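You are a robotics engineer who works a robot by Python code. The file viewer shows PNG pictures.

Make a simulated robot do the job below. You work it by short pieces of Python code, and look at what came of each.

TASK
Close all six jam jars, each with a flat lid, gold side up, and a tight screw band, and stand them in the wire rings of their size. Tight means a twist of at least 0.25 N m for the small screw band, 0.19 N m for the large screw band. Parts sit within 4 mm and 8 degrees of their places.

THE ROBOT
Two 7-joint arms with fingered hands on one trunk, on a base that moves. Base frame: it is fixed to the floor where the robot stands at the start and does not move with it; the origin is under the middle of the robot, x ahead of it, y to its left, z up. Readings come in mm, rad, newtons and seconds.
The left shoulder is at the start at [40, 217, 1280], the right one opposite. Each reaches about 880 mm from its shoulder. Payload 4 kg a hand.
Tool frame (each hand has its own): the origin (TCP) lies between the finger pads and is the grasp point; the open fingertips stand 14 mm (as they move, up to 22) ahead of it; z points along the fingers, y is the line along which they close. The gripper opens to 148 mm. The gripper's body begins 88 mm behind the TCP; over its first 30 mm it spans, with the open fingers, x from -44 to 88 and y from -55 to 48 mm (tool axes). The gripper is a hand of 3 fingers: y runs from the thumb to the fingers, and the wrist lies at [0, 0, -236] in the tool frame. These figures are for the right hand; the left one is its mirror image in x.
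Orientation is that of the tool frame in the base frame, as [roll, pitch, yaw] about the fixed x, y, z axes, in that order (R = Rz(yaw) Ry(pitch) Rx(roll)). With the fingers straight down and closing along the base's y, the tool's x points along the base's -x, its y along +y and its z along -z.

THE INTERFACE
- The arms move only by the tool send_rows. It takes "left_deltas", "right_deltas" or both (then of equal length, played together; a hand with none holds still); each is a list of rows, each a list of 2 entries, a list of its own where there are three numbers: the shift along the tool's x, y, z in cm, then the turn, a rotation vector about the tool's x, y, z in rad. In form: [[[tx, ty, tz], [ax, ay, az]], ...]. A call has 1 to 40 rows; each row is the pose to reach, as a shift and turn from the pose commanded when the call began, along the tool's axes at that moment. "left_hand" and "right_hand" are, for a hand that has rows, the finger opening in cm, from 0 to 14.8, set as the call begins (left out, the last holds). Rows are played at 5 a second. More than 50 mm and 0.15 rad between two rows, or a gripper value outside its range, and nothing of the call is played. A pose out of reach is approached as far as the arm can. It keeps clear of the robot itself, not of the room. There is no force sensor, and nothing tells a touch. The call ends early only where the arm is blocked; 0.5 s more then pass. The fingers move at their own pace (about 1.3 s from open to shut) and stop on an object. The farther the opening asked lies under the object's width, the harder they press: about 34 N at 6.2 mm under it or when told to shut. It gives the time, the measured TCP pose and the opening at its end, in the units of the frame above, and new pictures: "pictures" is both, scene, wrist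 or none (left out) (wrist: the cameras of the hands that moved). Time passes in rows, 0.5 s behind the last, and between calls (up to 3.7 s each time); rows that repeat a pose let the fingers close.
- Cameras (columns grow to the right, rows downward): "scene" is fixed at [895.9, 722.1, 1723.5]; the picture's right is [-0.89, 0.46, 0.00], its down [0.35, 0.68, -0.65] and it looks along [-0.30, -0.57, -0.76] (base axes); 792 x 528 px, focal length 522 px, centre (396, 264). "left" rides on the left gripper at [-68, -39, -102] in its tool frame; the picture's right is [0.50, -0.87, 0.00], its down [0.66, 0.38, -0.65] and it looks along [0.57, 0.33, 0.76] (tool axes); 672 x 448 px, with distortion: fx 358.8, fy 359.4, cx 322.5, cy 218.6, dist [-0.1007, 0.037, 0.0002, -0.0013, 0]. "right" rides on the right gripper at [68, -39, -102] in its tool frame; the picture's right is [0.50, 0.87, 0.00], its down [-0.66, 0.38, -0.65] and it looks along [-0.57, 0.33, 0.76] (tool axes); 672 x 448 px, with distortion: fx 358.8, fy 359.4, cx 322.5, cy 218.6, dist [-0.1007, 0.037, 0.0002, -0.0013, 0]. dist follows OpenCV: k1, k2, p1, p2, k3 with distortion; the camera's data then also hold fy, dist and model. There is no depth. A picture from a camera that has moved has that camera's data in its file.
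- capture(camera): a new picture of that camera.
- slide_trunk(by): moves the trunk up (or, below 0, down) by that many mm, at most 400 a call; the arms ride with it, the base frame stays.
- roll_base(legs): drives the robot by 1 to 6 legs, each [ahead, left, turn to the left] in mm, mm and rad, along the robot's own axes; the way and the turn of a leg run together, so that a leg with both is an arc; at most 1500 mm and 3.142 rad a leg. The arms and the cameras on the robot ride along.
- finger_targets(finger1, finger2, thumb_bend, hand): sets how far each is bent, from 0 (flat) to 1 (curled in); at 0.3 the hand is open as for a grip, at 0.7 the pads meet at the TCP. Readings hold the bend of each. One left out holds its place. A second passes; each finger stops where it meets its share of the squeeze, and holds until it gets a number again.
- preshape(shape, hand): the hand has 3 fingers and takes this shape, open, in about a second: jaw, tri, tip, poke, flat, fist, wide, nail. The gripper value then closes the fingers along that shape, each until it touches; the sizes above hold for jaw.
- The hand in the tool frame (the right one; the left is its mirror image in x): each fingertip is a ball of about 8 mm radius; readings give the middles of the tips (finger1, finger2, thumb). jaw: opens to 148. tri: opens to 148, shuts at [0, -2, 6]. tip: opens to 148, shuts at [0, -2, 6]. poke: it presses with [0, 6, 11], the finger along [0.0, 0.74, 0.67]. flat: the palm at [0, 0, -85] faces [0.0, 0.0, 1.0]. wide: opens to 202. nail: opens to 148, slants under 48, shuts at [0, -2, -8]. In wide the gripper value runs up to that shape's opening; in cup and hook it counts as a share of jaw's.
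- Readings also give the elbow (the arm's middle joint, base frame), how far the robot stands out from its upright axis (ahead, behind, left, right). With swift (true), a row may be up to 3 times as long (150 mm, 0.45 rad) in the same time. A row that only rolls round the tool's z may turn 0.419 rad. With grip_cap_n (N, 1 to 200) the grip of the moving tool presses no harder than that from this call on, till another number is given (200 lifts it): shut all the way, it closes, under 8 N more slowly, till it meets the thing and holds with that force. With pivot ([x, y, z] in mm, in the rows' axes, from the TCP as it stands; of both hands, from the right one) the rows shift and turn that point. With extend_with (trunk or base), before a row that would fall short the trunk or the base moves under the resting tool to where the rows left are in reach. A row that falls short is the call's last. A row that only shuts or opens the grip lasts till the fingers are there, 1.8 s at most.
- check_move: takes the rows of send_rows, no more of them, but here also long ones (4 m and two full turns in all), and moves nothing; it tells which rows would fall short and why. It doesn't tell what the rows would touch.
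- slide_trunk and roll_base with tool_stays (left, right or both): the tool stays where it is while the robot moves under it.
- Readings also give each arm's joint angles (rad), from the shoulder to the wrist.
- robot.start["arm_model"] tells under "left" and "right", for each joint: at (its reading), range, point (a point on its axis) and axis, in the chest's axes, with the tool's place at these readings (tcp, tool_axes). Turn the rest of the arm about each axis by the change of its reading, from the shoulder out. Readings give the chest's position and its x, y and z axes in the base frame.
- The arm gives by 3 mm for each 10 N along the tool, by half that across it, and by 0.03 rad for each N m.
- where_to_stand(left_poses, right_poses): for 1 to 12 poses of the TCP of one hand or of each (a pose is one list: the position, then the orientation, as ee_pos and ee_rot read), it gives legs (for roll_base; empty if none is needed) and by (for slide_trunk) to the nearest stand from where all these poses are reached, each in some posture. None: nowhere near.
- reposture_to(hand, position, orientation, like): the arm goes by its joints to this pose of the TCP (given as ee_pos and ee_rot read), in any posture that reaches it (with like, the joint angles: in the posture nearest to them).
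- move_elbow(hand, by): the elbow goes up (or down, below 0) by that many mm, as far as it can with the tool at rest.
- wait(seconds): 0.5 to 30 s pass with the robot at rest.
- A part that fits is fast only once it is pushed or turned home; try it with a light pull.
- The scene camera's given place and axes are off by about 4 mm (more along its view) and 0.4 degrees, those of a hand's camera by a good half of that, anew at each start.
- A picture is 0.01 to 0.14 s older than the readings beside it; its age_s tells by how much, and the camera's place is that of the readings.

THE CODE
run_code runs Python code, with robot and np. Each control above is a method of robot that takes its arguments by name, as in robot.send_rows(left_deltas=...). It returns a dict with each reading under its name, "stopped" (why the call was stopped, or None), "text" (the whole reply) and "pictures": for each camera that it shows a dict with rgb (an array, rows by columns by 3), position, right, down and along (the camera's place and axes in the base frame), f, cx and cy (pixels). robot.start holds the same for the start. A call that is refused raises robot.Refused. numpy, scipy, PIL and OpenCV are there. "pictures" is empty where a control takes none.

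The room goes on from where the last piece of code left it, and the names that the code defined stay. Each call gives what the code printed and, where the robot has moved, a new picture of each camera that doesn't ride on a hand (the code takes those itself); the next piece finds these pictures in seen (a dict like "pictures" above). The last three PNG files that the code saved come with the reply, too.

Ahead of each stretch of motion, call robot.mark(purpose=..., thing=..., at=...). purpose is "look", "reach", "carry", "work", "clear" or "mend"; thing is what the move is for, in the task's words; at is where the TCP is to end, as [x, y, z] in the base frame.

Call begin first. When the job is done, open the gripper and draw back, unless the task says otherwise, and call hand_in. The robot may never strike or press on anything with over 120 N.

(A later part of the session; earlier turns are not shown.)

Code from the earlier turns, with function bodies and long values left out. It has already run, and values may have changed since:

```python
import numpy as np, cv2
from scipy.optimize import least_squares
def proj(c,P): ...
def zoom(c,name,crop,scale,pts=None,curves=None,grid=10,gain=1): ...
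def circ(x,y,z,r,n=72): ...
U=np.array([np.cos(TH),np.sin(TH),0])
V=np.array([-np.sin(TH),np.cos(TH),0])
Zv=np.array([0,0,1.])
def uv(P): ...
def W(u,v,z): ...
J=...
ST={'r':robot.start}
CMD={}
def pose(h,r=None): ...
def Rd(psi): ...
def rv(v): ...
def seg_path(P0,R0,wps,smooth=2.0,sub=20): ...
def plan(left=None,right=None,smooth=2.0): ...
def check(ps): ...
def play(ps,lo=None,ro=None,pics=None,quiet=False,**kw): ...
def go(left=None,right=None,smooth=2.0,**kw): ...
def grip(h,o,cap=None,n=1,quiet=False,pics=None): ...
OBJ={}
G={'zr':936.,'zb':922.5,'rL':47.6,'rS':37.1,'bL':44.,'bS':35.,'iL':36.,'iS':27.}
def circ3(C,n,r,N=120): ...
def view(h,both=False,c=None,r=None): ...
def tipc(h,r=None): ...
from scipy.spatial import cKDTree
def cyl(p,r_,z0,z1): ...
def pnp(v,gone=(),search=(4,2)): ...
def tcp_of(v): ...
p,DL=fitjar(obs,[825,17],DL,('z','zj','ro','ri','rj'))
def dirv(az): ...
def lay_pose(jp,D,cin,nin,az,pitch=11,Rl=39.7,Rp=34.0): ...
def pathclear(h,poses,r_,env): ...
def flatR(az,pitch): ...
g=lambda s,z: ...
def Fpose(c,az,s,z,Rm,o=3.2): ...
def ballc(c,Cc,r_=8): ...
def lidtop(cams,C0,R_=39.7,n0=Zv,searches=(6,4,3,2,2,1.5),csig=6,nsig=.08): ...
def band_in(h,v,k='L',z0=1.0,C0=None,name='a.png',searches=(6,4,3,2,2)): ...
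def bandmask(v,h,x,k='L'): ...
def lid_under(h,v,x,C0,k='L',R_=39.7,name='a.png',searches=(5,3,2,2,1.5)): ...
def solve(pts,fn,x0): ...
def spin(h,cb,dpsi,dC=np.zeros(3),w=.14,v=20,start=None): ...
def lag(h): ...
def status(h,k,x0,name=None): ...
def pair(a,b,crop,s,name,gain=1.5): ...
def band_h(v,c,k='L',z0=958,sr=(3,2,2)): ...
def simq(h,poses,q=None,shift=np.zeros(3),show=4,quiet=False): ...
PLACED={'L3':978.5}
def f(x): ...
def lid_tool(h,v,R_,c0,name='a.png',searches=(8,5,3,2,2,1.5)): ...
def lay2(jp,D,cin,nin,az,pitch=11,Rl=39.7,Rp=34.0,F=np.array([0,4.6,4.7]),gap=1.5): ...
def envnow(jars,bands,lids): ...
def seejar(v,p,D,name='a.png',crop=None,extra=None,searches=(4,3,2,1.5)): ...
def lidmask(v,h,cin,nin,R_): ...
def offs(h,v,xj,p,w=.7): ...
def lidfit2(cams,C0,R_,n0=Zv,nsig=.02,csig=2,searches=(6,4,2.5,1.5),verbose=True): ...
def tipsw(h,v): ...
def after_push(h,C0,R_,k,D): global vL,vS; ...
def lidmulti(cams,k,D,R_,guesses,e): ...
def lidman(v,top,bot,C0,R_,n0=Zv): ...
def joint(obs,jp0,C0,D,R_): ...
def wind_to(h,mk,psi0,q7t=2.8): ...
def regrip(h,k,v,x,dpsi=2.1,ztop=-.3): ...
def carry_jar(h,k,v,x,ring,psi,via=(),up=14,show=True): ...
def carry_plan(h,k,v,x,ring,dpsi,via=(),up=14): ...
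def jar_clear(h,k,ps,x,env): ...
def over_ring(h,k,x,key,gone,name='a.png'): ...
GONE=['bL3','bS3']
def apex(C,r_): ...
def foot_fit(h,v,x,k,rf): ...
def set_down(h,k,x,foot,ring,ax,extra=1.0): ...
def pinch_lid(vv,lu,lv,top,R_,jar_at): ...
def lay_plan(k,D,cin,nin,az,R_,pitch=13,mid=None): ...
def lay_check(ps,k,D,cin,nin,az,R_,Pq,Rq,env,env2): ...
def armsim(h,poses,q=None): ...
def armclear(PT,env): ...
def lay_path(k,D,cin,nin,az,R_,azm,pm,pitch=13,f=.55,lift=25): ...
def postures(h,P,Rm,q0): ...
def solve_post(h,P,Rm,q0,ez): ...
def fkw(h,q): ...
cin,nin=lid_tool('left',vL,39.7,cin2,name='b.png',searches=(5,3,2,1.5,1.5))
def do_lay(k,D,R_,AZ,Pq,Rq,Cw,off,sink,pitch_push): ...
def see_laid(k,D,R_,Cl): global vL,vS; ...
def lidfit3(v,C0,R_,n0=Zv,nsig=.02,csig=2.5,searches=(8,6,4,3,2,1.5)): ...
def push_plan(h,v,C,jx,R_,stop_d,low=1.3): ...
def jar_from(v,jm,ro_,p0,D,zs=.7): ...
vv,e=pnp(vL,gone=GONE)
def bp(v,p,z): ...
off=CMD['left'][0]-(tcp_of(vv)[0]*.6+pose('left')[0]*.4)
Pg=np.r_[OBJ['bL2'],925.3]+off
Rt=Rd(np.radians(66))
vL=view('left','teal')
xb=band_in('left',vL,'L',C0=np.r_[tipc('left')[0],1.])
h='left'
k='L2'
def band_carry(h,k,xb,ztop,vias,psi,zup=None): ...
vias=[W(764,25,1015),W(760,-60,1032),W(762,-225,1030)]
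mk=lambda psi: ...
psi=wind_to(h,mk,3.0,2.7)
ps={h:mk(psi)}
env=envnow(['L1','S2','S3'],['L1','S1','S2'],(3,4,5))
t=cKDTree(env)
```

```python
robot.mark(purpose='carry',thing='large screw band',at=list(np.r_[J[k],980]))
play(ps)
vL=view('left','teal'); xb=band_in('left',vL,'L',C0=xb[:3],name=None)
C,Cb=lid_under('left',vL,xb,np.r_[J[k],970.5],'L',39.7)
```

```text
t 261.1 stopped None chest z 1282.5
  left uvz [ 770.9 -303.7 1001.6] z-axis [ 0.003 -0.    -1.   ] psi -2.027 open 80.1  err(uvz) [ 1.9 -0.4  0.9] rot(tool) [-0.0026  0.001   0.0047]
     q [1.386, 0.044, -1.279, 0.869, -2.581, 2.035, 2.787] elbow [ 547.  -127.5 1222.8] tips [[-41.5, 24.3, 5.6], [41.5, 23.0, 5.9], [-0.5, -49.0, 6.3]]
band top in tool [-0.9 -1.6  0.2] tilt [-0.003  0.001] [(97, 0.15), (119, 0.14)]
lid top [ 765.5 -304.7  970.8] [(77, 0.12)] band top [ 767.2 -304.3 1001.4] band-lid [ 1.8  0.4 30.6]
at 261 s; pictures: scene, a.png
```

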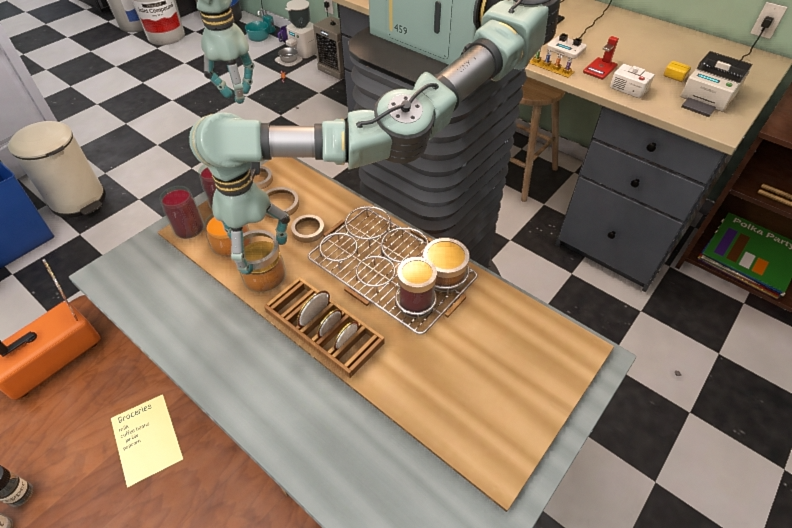

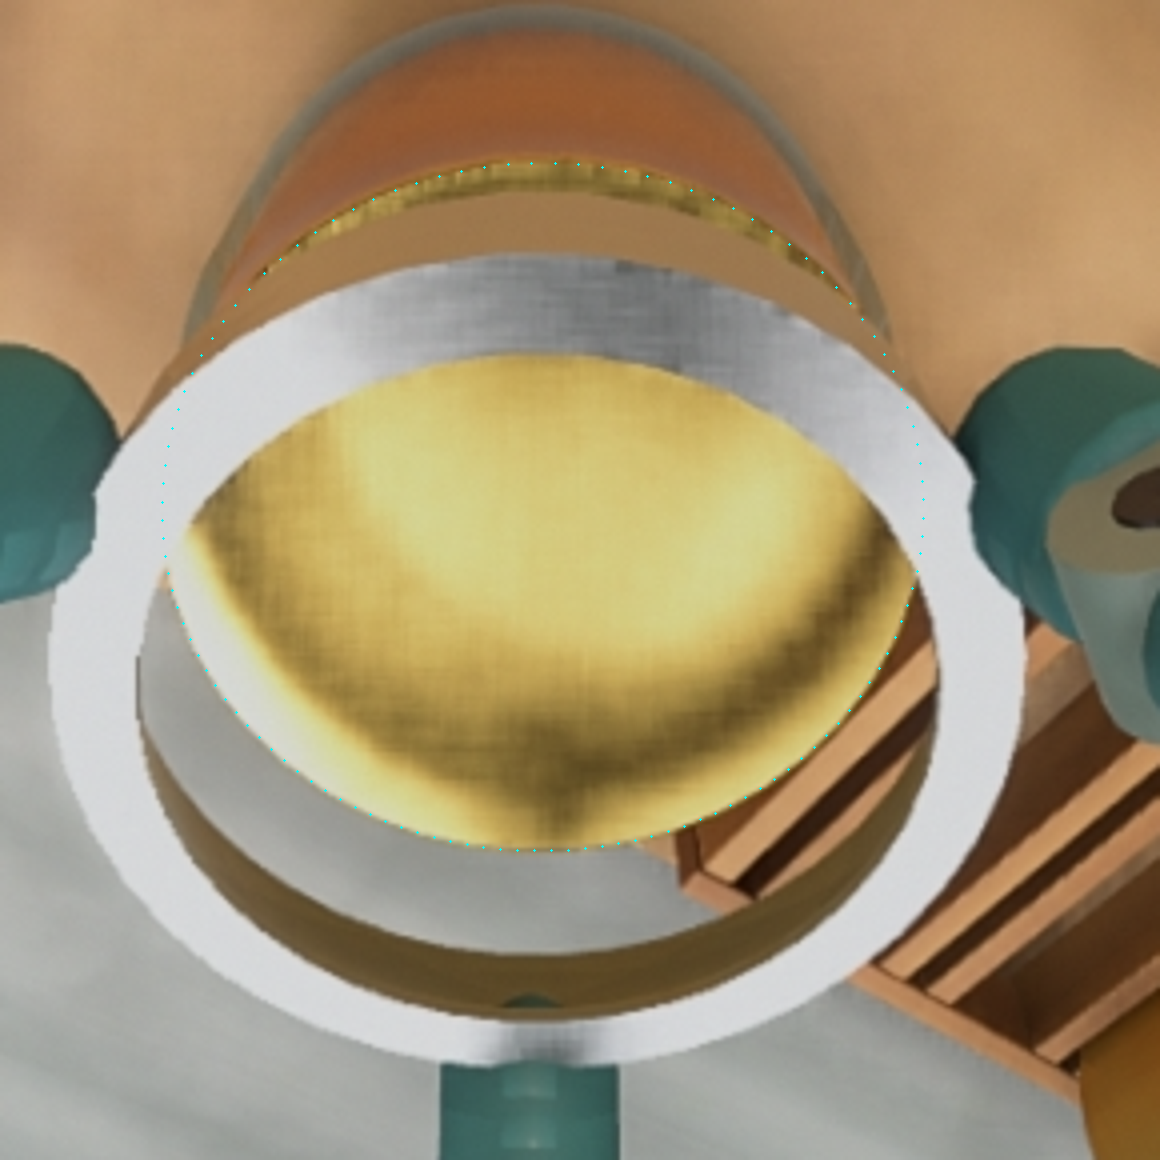

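```python
P0,R0=CMD[h]
go(left=[(P0+W(-1.5,-.2,-11.3),None,6,.1)],smooth=1.5,quiet=True)
vL=view('left','teal'); xb=band_in('left',vL,'L',C0=xb[:3],name=None)
C,Cb=lid_under('left',vL,xb,C,'L',39.7)
```

```text
band top in tool [-0.9 -1.6  0.2] tilt [-0.003  0.002] [(96, 0.16), (120, 0.16)]
lid top [ 765.4 -305.   971.6] [(50, 0.1)] band top [ 766.  -303.2  989.6] band-lid [ 0.6  1.9 18. ]
at 262 s; pictures: scene, a.png
```

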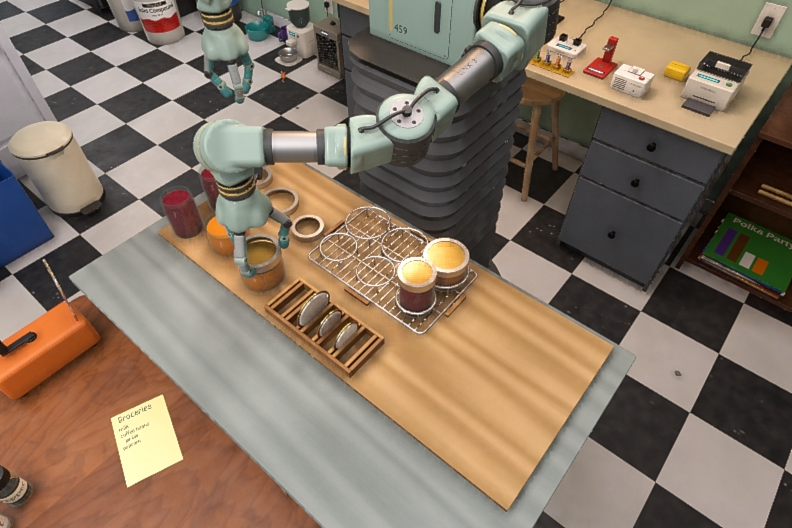

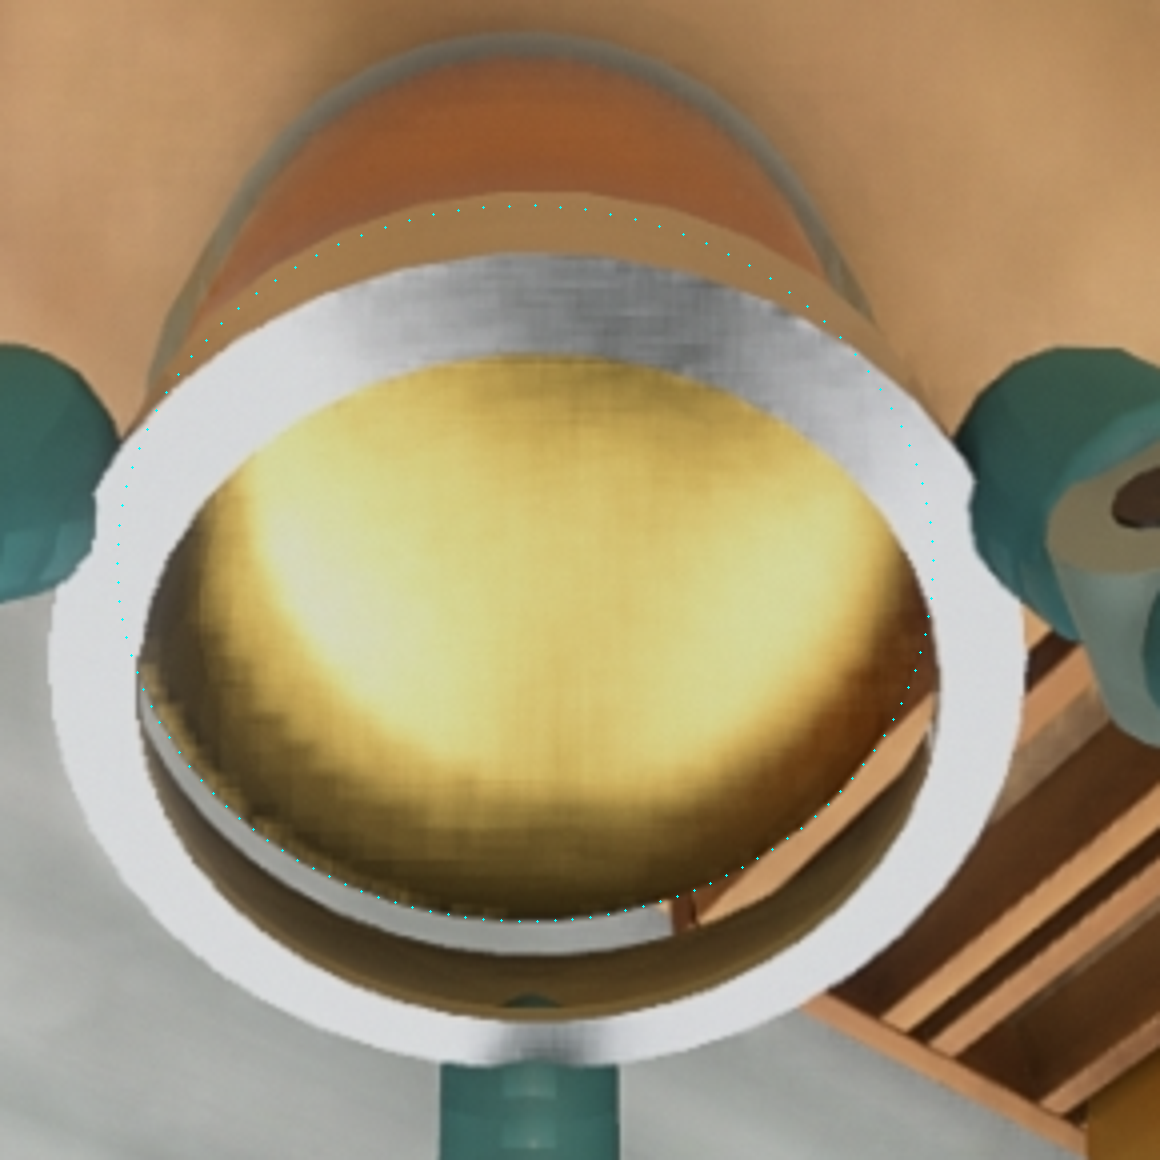

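```python
P0,R0=CMD[h]
go(left=[(P0+W(0,-1.3,-1.5),None,2,.1),(P0+W(0,-1.3,-14.5),None,4,.1)],smooth=1.0,quiet=True)
vL,xb=status(h,'L',xb,name='a.png')
```

```text
band top in tool [-1.1 -1.5 -0.1] tilt [-0.001  0.   ] [(96, 0.2), (120, 0.15)]
band top cam [ 767.7 -306.5  978.2] read [ 767.  -307.3  979.2] cmd [ 765.7 -305.2  975. ] lag z,yaw (4.2, -0.0027) cam yaw lag -0.0043 q7 2.801 (array([-0.4, -0.8]), 48.2, 5.9)
at 264 s; pictures: scene, a.png
```

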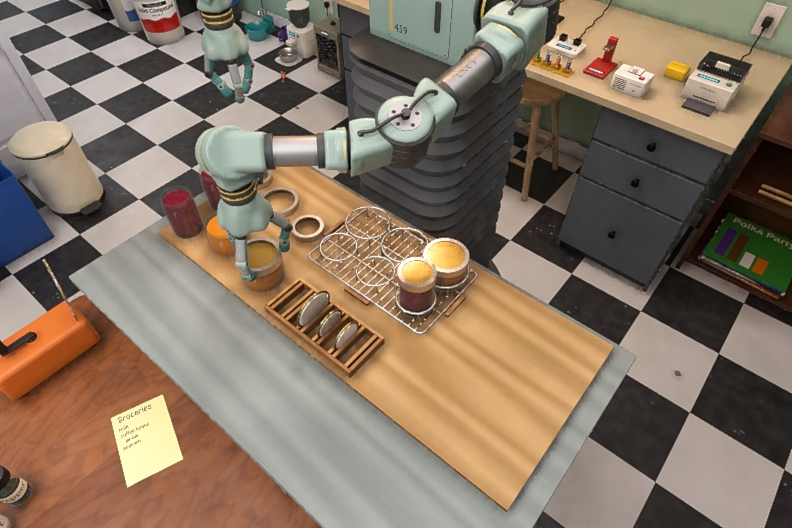

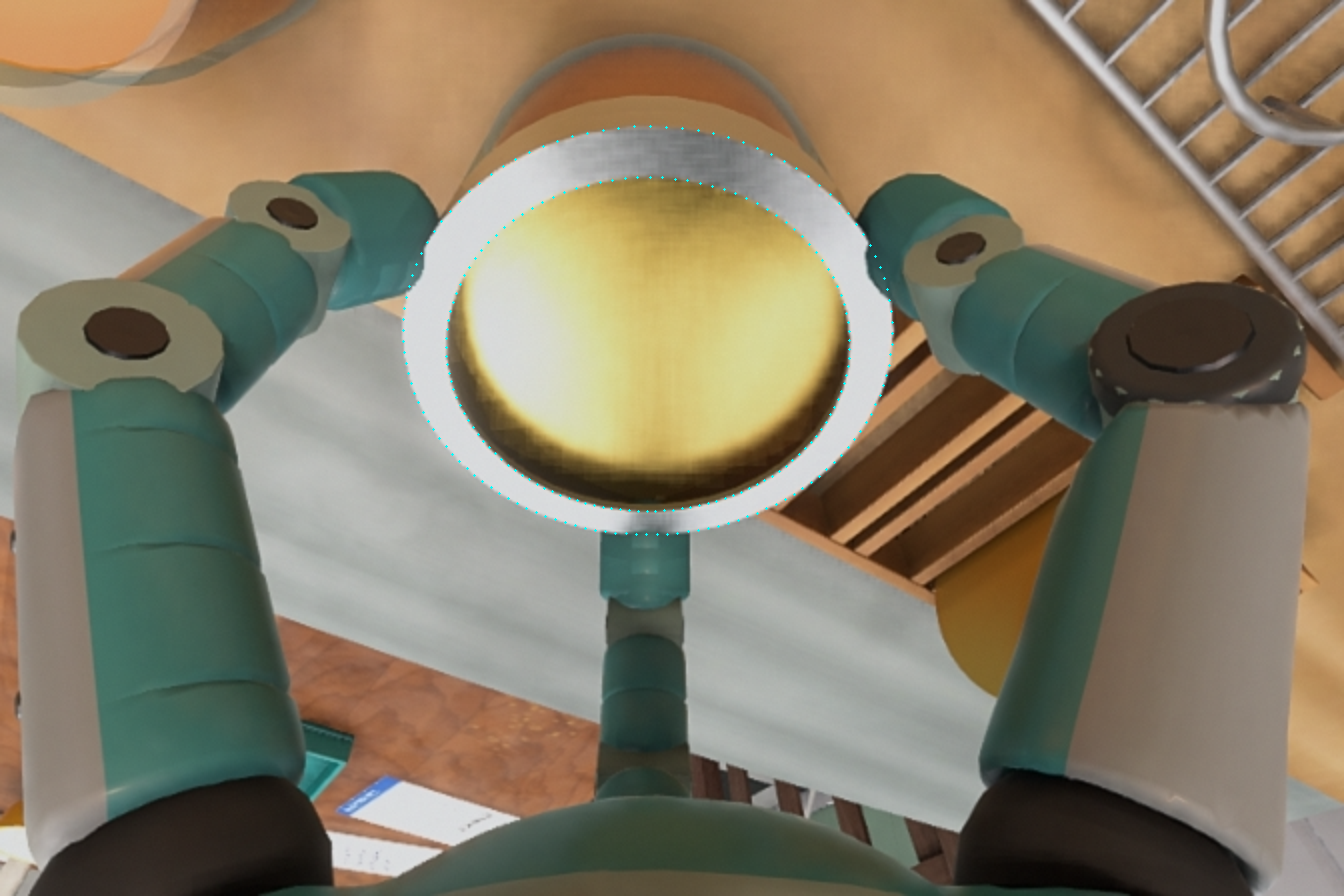

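```python
robot.mark(purpose='work',thing='large screw band',at=list(np.r_[J[k],973]))
cb=xb[:3].copy()
ps={h:spin(h,cb,-5.6,-Zv*4.0+W(.3,-.5,0),w=.146)}; check(ps)
play(ps,grip_cap_n=25)
vL,xb=status(h,'L',xb,name='a.png')
```

```text
40 rows; every row is in reach
left fingertips at the last pose, as now bent (base frame): [[871.0, 0.0, 966.0], [821.0, 66.0, 966.0], [788.0, -10.0, 966.0]]
t 272.3 stopped None chest z 1284.5
  left uvz [ 767.7 -306.4  972. ] z-axis [ 0.001  0.002 -1.   ] psi -1.341 open 80.7  err(uvz) [ 0.5 -2.1  1.1] rot(tool) [-0.0016  0.002   0.0019]
     q [1.562, 0.035, -1.888, 0.855, -1.836, 1.578, -2.581] elbow [ 551.1 -133.6 1275.4] tips [[-41.6, 23.9, 6.5], [39.9, 22.7, 5.8], [0.1, -50.1, 5.4]]
band top in tool [-1.6 -1.9 -2.3] tilt [ 0.001 -0.002] [(96, 0.15), (119, 0.1)]
band top cam [ 767.3 -308.   972.5] read [ 766.2 -308.4  974.3] cmd [ 765.7 -306.3  973.2] lag z,yaw (1.1, -0.0019) cam yaw lag -0.0029 q7 -2.581 (array([-1.2, -2.1]), 48.0, 5.9)
at 272 s; pictures: scene, a.png
```

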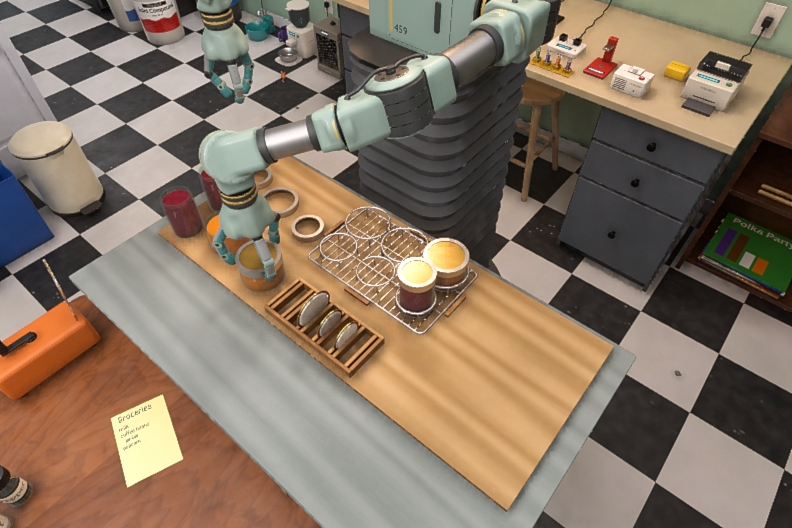

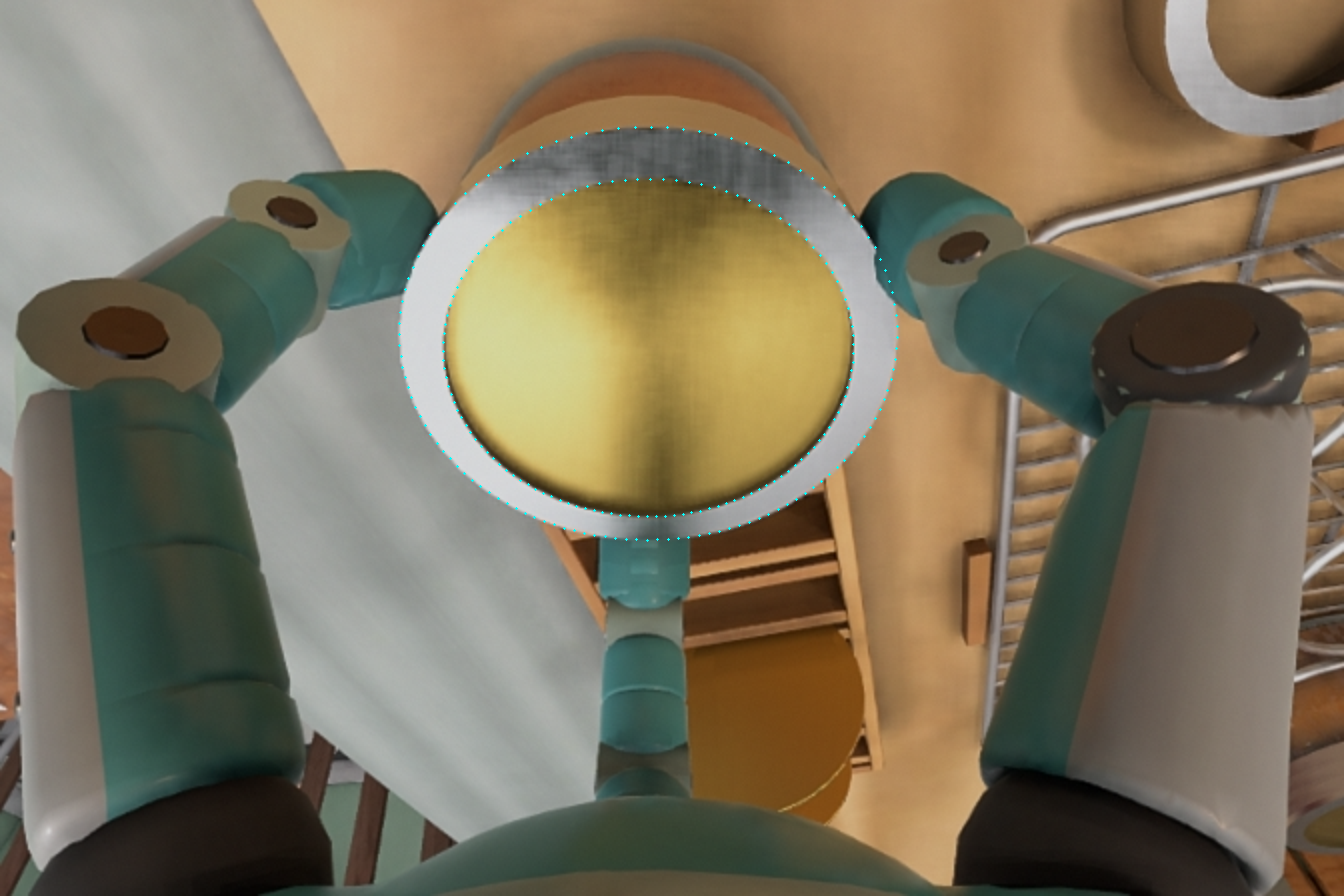

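```python
vL,xb=regrip(h,'L',vL,xb)
cb=xb[:3].copy()
p1=spin(h,cb,-.25,-Zv*9.5,w=.065); p2=spin(h,cb,-.95,-Zv*.6,w=.1,start=p1[-1])
play({h:p1+p2},quiet=True)
vL,xb=status(h,'L',xb,name='a.png')
```

```text
band top in tool [-2.9 -2.6 -2. ] tilt [-0.003 -0.001] [(96, 0.17), (119, 0.13)]
band top cam [ 769.3 -307.1  974.2] read [ 769.4 -308.   975.2] cmd [ 767.6 -306.7  974.1] lag z,yaw (1.1, -0.0017) cam yaw lag -0.0016 q7 -0.496 (array([-2.4, -2.1]), 46.7, 5.9)
band top in tool [-2.2 -2.6 -3.4] tilt [-0.004 -0.001] [(96, 0.14), (120, 0.12)]
band top cam [ 768.1 -309.   972.8] read [ 768.4 -308.5  973.6] cmd [ 766.9 -306.4  965.4] lag z,yaw (8.2, 0.0181) cam yaw lag 0.0195 q7 -1.677 (array([-0.5, -2.8]), 47.4, 5.2)
at 283 s; pictures: scene, a.png
```

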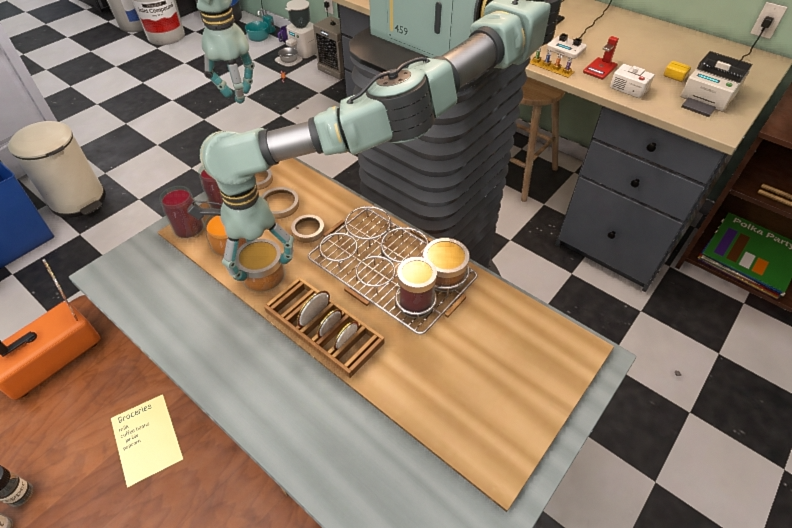

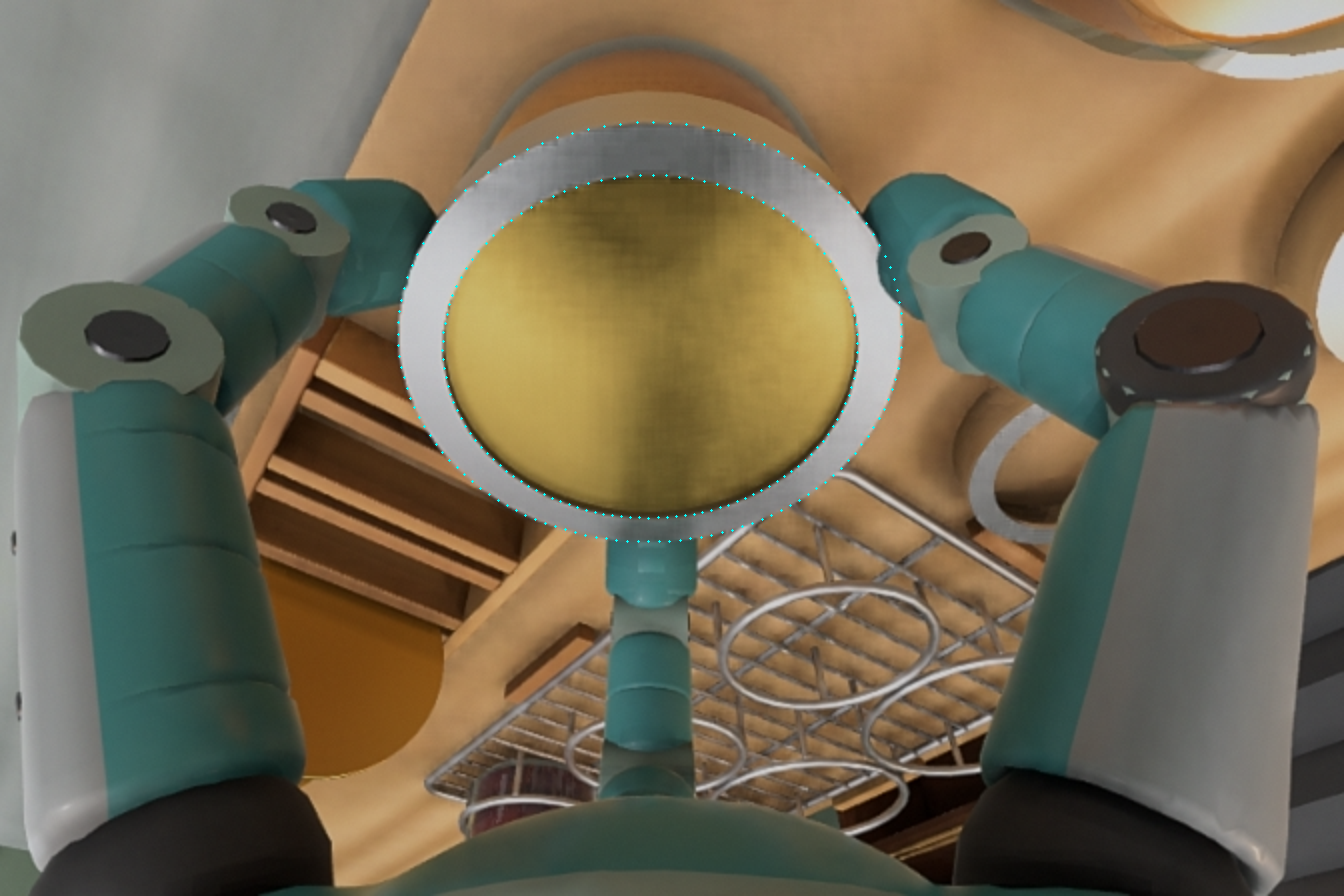

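```python
R0=CMD[h][1]; psi0=np.arctan2(-R0[:,1]@U,R0[:,1]@V); print(psi0)
GONE.append('bL2')
ps=carry_plan(h,'L',vL,xb,OBJ['rL2'],-psi0); check(ps)
env=envnow(['L1','S2','S3'],['L1','S1','S2'],(3,4,5))
print(jar_clear(h,'L',ps,xb,env)); print(pathclear(h,ps[h],50,env))
Pl=np.r_[OBJ['rL2'],975]; print([pathclear(h,[(Pl,Rd(0))],r_,env) for r_ in (50,60)])
Q,E,PT=armsim(h,ps[h]); print(Q[-1].round(2),armclear(PT,env))
```

```text
-0.4386663722484229
22 rows; every row is in reach
left fingertips at the last pose, as now bent (base frame): [[576.0, 131.0, 1006.0], [504.0, 97.0, 1006.0], [568.0, 47.0, 1006.0]]
[32. 32. 33. 33. 34. 32. 24. 18. 19. 10. 12. 14. 16. 17. 19. 20. 20. 18.
 16. 14. 13. 13.]
(29.3, 0, 35, [736.0, -240.0, 927.0])
[(23.5, 0, 35, [502.0, -106.0, 938.0]), (24.1, 0, 53, [543.0, -183.0, 938.0])]
[ 1.67  0.83 -1.84  2.18 -2.12  1.64 -0.71] 194.9
at 283 s; pictures: scene
```

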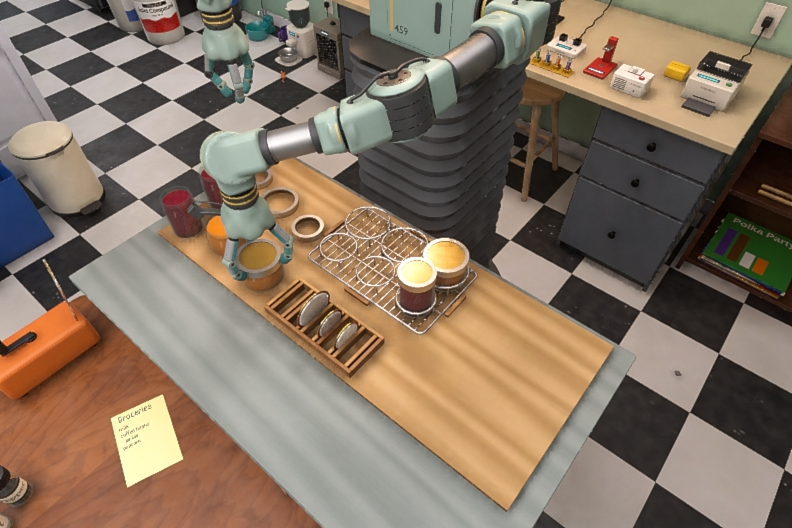

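```python
ps=carry_plan(h,'L',vL,xb,OBJ['rL2'],-psi0,via=[W(715,-268,0)],up=13)
print(jar_clear(h,'L',ps,xb,env))
robot.mark(purpose='carry',thing='closed large jar',at=list(np.r_[OBJ['rL2'],975]))
play(ps)
vL,xb,foot=over_ring(h,'L',xb,'rL2',GONE)
```

```text
[32. 32. 33. 34. 34. 31. 27. 29. 26. 24. 24. 23. 23. 22. 22. 21. 19. 17.
 14. 13. 13.]
t 288.2 stopped None chest z 1282.9
  left uvz [ 541.7 -129.3 1011.9] z-axis [-0.     0.001 -1.   ] psi 0.003 open 78.7  err(uvz) [ 1.5 -2.1  1.5] rot(tool) [-0.0006  0.     -0.0026]
     q [1.637, 0.829, -1.78, 2.204, -2.152, 1.696, -0.712] elbow [ 453.6  131.  1294.4] tips [[-41.9, 23.7, 5.5], [38.3, 22.5, 4.4], [-0.3, -49.6, 4.6]]
band top in tool [-3.2 -2.  -2. ] tilt [-0.002  0.002] [(87, 0.14), (120, 0.11)]
band top cam [ 545.5 -131.2 1013. ] read [ 544.9 -131.3 1013.9] cmd [ 543.3 -129.1 1012.4] lag z,yaw (1.5, 0.0026) cam yaw lag 0.0007 q7 -0.712 (array([-2.2, -2.2]), 47.4, 4.8)
pnp [ 0.4  0.9 -0.  -1.   0.4 -0.8] foot [ 544.4 -131.   949.4] foot-ring [ 2.  -1.3] axis [-0.3  0.2]
at 288 s; pictures: scene, a.png
```

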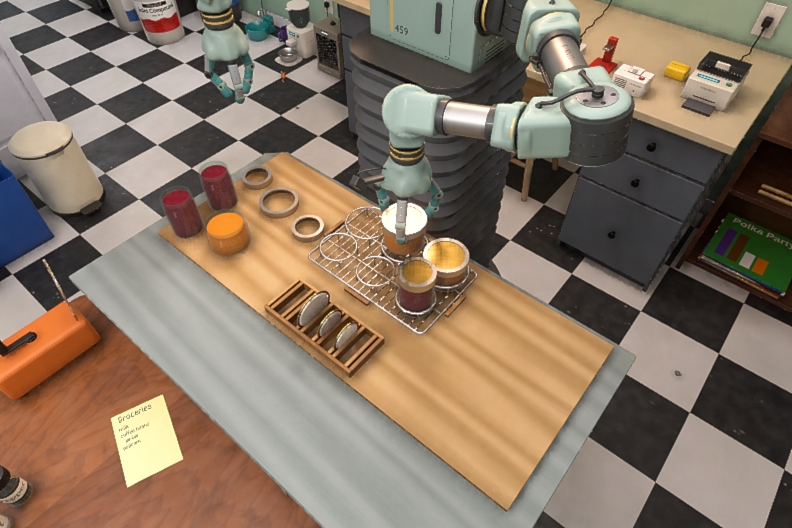

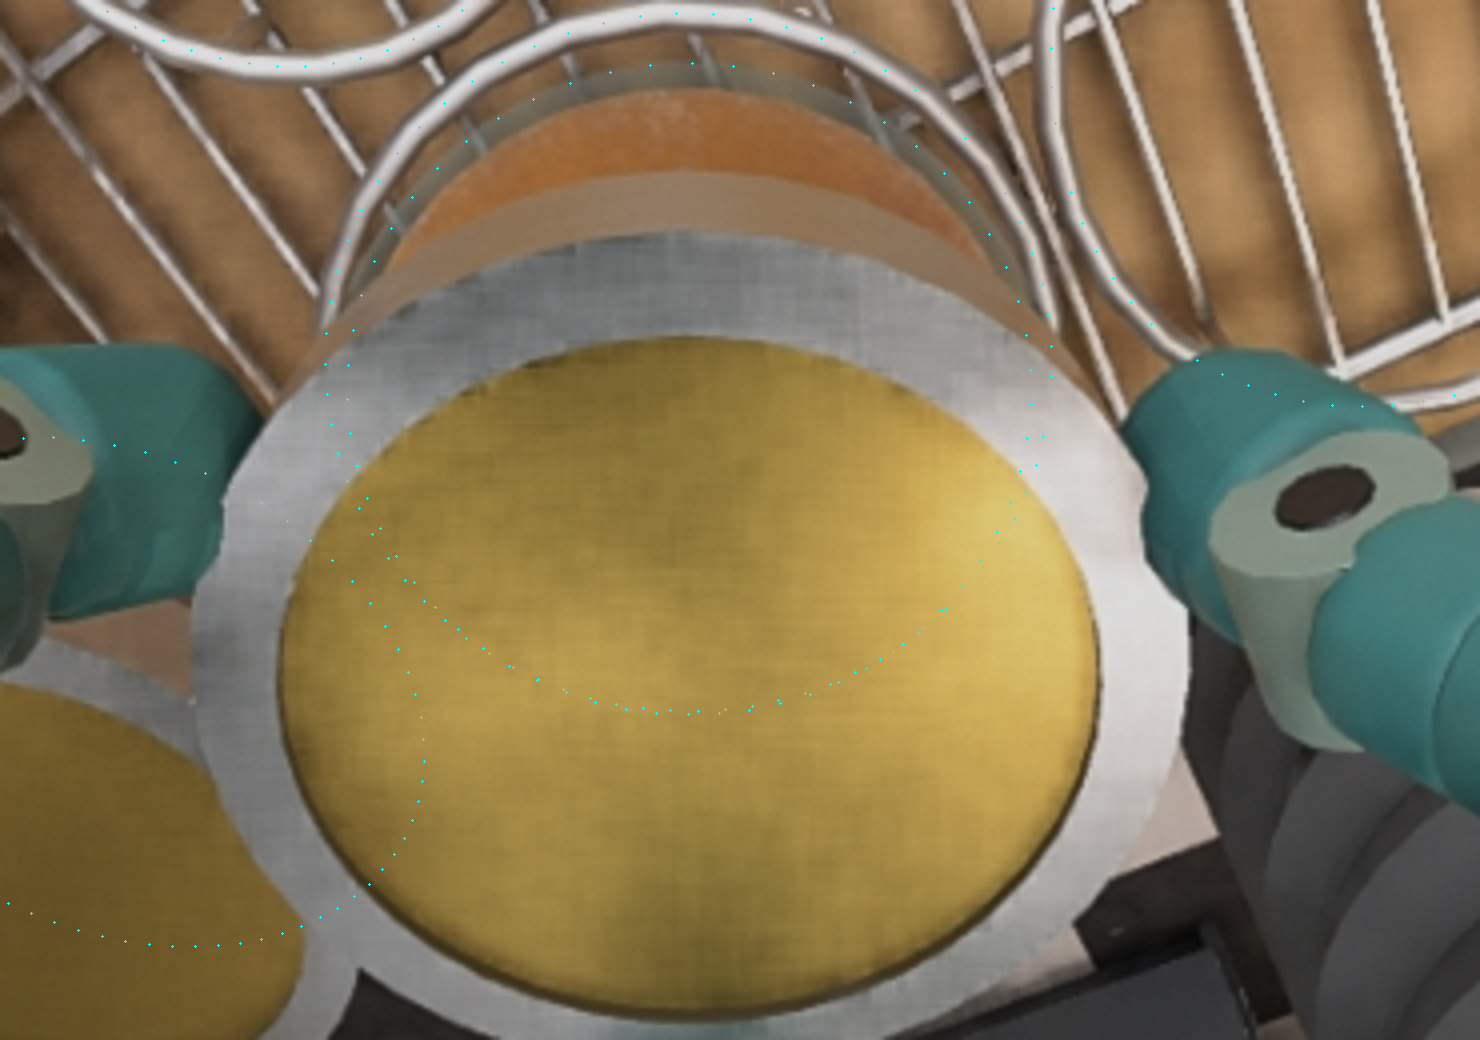

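```python
P_,R_=tcp_of(vL); ax=R_@rv([xb[3],xb[4],0])[:,2]
set_down(h,'L',xb,foot,OBJ['rL2'],ax)
vL,xb,foot=over_ring(h,'L',xb,'rL2',GONE)
```

```text
band top in tool [-3.1 -1.9 -2.2] tilt [-0.001 -0.001] [(88, 0.18), (120, 0.09)]
band top cam [ 542.2 -129.4  976.4] read [ 541.2 -129.3  979.1] cmd [ 541.1 -127.7  975.5] lag z,yaw (3.6, 0.0026) cam yaw lag 0.0006 q7 -0.681 (array([-2.8, -1.9]), 47.8, 5.1)
pnp [ 0.1  1.1 -0.6 -0.5  0.2 -0.8] foot [ 541.9 -129.1  913.4] foot-ring [-0.6  0.6] axis [0.2 0.2]
at 290 s; pictures: scene, a.png
```

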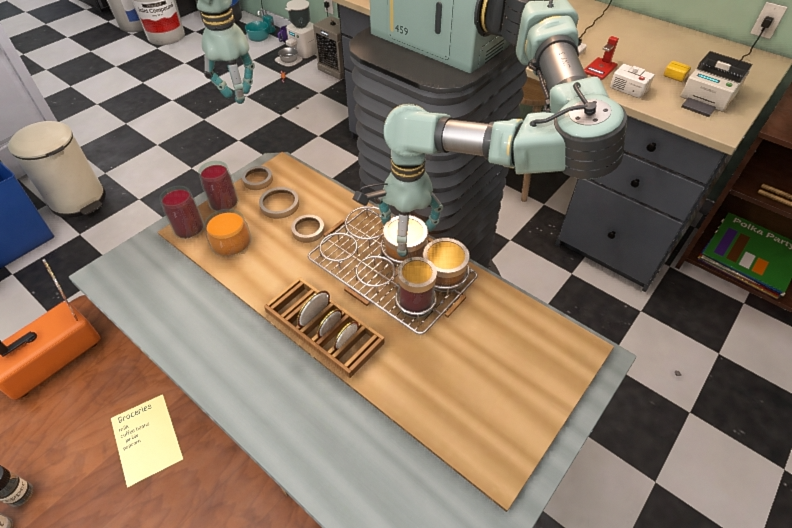

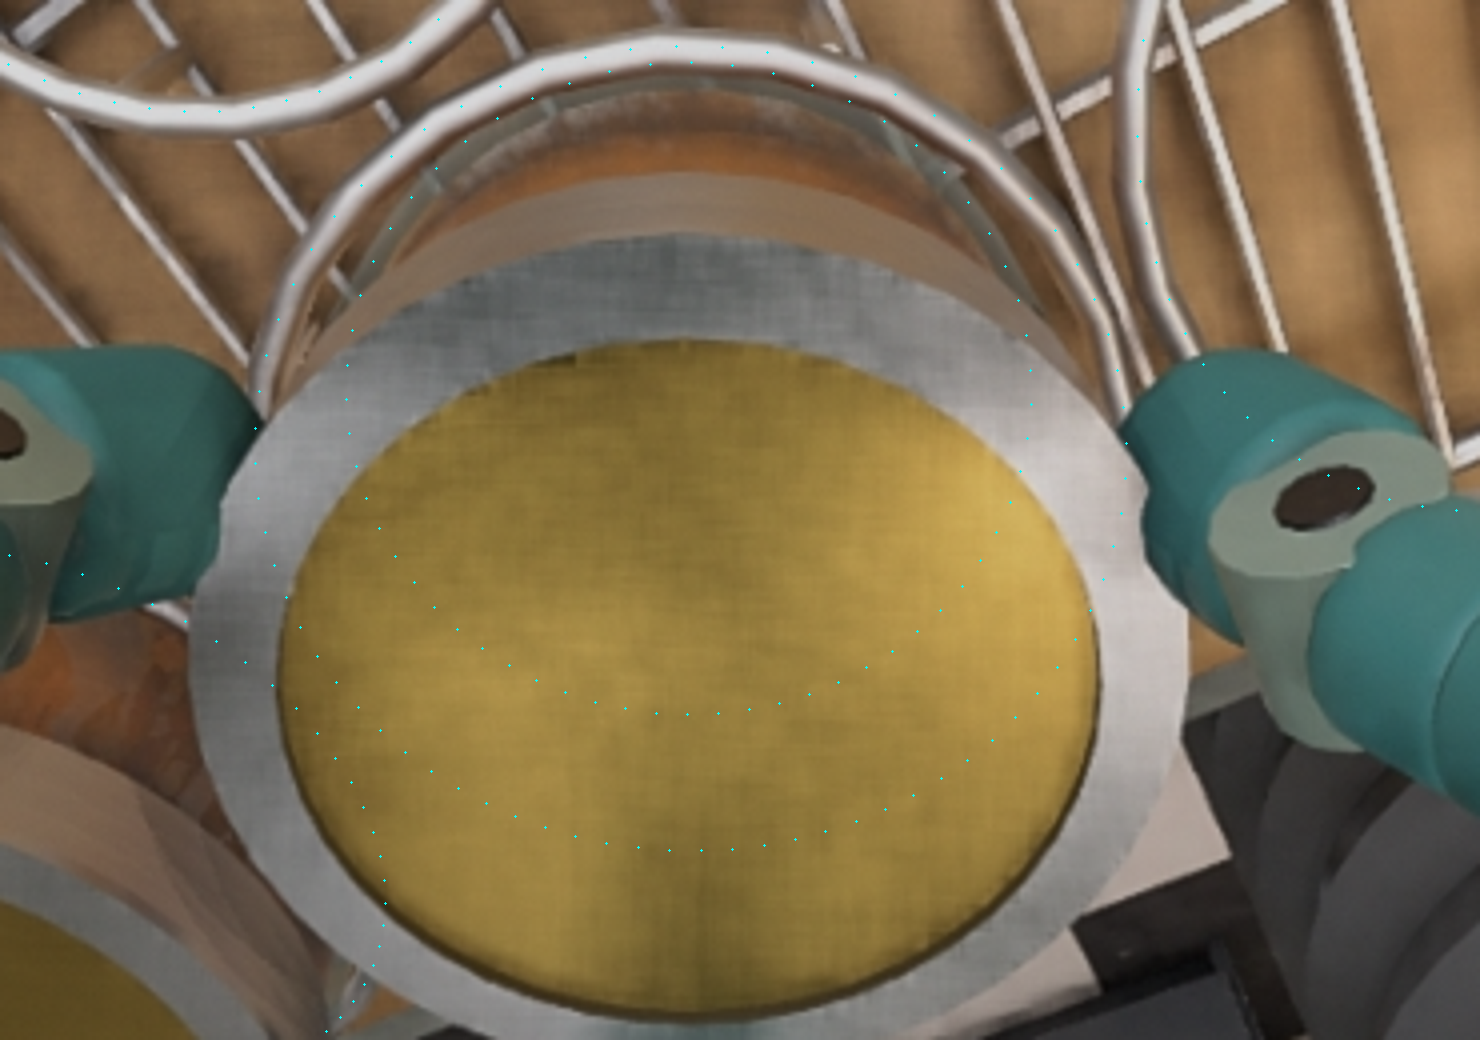

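```python
J['L2']=foot[:2].copy(); PLACED['L2']=978.3
print(cin,nin)
P0,R0=CMD['left']
hovL=W(779.5,-150+3.8,991.2+35)
psA=plan(left=[(P0+Zv*45,None,12,.1),(W(640,-150,1060),None,28,.1),(hovL+Zv*14,Rd(0),28,.1),(hovL,Rd(0),12,.1)],smooth=2.5)
check(psA)
env=envnow(['L1','S2','S3'],['L1','S1','S2'],(4,5))
qA=simq('left',psA['left']+[(hovL+Zv*50,Rd(0))],show=50)
save=CMD['left']
for az in (-60,-70,-80,-90):
    for azm,pm in ((az-5,45),):
        Pq,Rq,d_,Cw=lay_pose(J['L1'],DL,cin,nin,az,pitch=14,Rl=39.7,Rp=34)
        Pl=hovL+Zv*50; hov=Pq+Zv*30-dirv(az)*10
        pp=seg_path(Pl,Rd(0),[(Pl*.45+hov*.55+Zv*25,flatR(azm,pm),26,.13),(hov+Zv*14,Rq,26,.13),(hov,Rq,14,.1),(Pq,Rq,14,.1),(Fpose(J['L1'],az,47,DL['z']-3,flatR(az,15)),flatR(az,15),14,.1)],3)
        Q,E,PT=armsim('left',pp,q=qA)
        print(az,'q',Q[-1].round(2),'q5 min',Q[:,4].min().round(2),'E',E.max().round(3),'elbow',uv(PT[-1][0]),'arm',armclear(PT,env),pathclear('left',pp[-4:],10,envnow(['S2','S3'],['L1','S1','S2'],(4,5))))
```

```text
[ 2.9286226  -2.40017131 33.24133151] [-0.00787473 -0.99919329  0.03937977]
17 rows; every row is in reach
left fingertips at the last pose, as now bent (base frame): [[805.0, 209.0, 1021.0], [733.0, 174.0, 1022.0], [795.0, 124.0, 1022.0]]
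0 [ 1.55  0.83 -1.81  2.18 -2.22  1.63 -0.7 ] [ 452.9  134.  1272.1] 0.0
17 [ 1.72  0.37 -1.82  1.   -1.91  1.79 -1.53] [ 534.6  -12.7 1329. ] 0.0
-60 q [ 0.79  0.47 -1.17  1.59 -2.05  0.31 -0.37] q5 min -2.1 E 0.002 elbow [ 433.5   24.9 1053.6] arm 9.9 (11.8, 1, 57, [574.0, -157.0, 978.0])
-70 q [ 0.77  0.41 -1.    1.4  -1.47  0.62 -1.21] q5 min -1.9 E 0.001 elbow [ 437.4    6.  1047.1] arm 10.2 (26.4, 3, 55, [664.0, -249.0, 938.0])
-80 q [ 0.85  0.35 -0.99  1.15 -1.29  0.93 -1.61] q5 min -1.9 E 0.002 elbow [ 461.8  -16.2 1064.4] arm 3.9 (35.3, 2, 55, [736.0, -240.0, 927.0])
-90 q [ 0.99  0.24 -1.06  0.79 -1.21  1.28 -1.98] q5 min -1.9 E 0.002 elbow [ 495.4  -55.5 1096.9] arm 16.8 (17.3, 1, 57, [774.0, -112.0, 971.0])
at 290 s; pictures: scene
```

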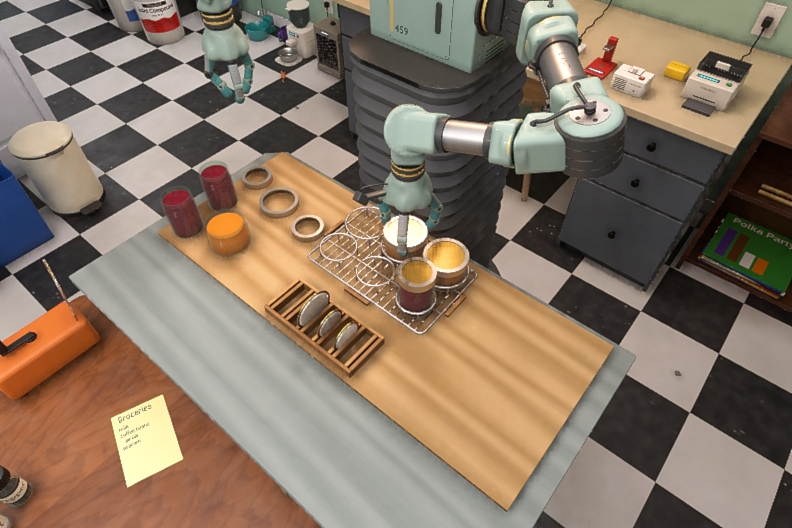

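```python
robot.mark(purpose='clear',thing='closed large jar',at=list(P0+Zv*45))
play({'left':[(P0+Zv*1.5,R0)]},quiet=True)
P1=CMD['left'][0]
psA=plan(left=[('hold',1.5),(P1+Zv*45,None,12,.1),(W(640,-150,1060),None,28,.1),(hovL+Zv*14,Rd(0),28,.1),(hovL,Rd(0),12,.1)],smooth=2.0)
print(pathclear('left',psA['left'][7:],60,envnow(['L1','S2','S3'],['L1','S1','S2'],(3,4,5))))
play({'left':psA['left'][:6]},lo=102,quiet=True)
robot.mark(purpose='reach',thing='large flat lid',at=list(W(779.5,-146,985)))
play({'left':psA['left'][6:]},lo=60)
vL=view('left','teal'); vv,e=pnp(vL,gone=GONE); print(np.round(e,1))
zoom(vv,'a.png',(0,0,672,448),2,grid=0,curves=[circ3(W(779.5,-150-.9,951.5),-V,39.7,90)]+[circ(*OBJ[q],G['zr'],G[q[:2]]) for q in OBJ if q[0]=='r'])
```

```text
(35.8, 0, 17, [632.0, -64.0, 1014.0])
t 296.1 stopped None chest z 1282.8
  left uvz [ 781.9 -147.9 1025.7] z-axis [-0.     0.003 -1.   ] psi 0.003 open 58.8  err(uvz) [ 2.4 -1.7 -0.5] rot(tool) [-0.0026  0.     -0.0026]
     q [1.644, 0.379, -1.81, 1.035, -1.927, 1.705, -1.456] elbow [ 535.3  -10.2 1301.4] tips [[-32.9, 19.4, 4.9], [33.3, 19.1, 5.8], [-0.1, -37.6, 6.2]]
[ 1.2  0.6 -0.6 -0.4  1.9 -0.3]
at 296 s; pictures: scene, a.png
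```

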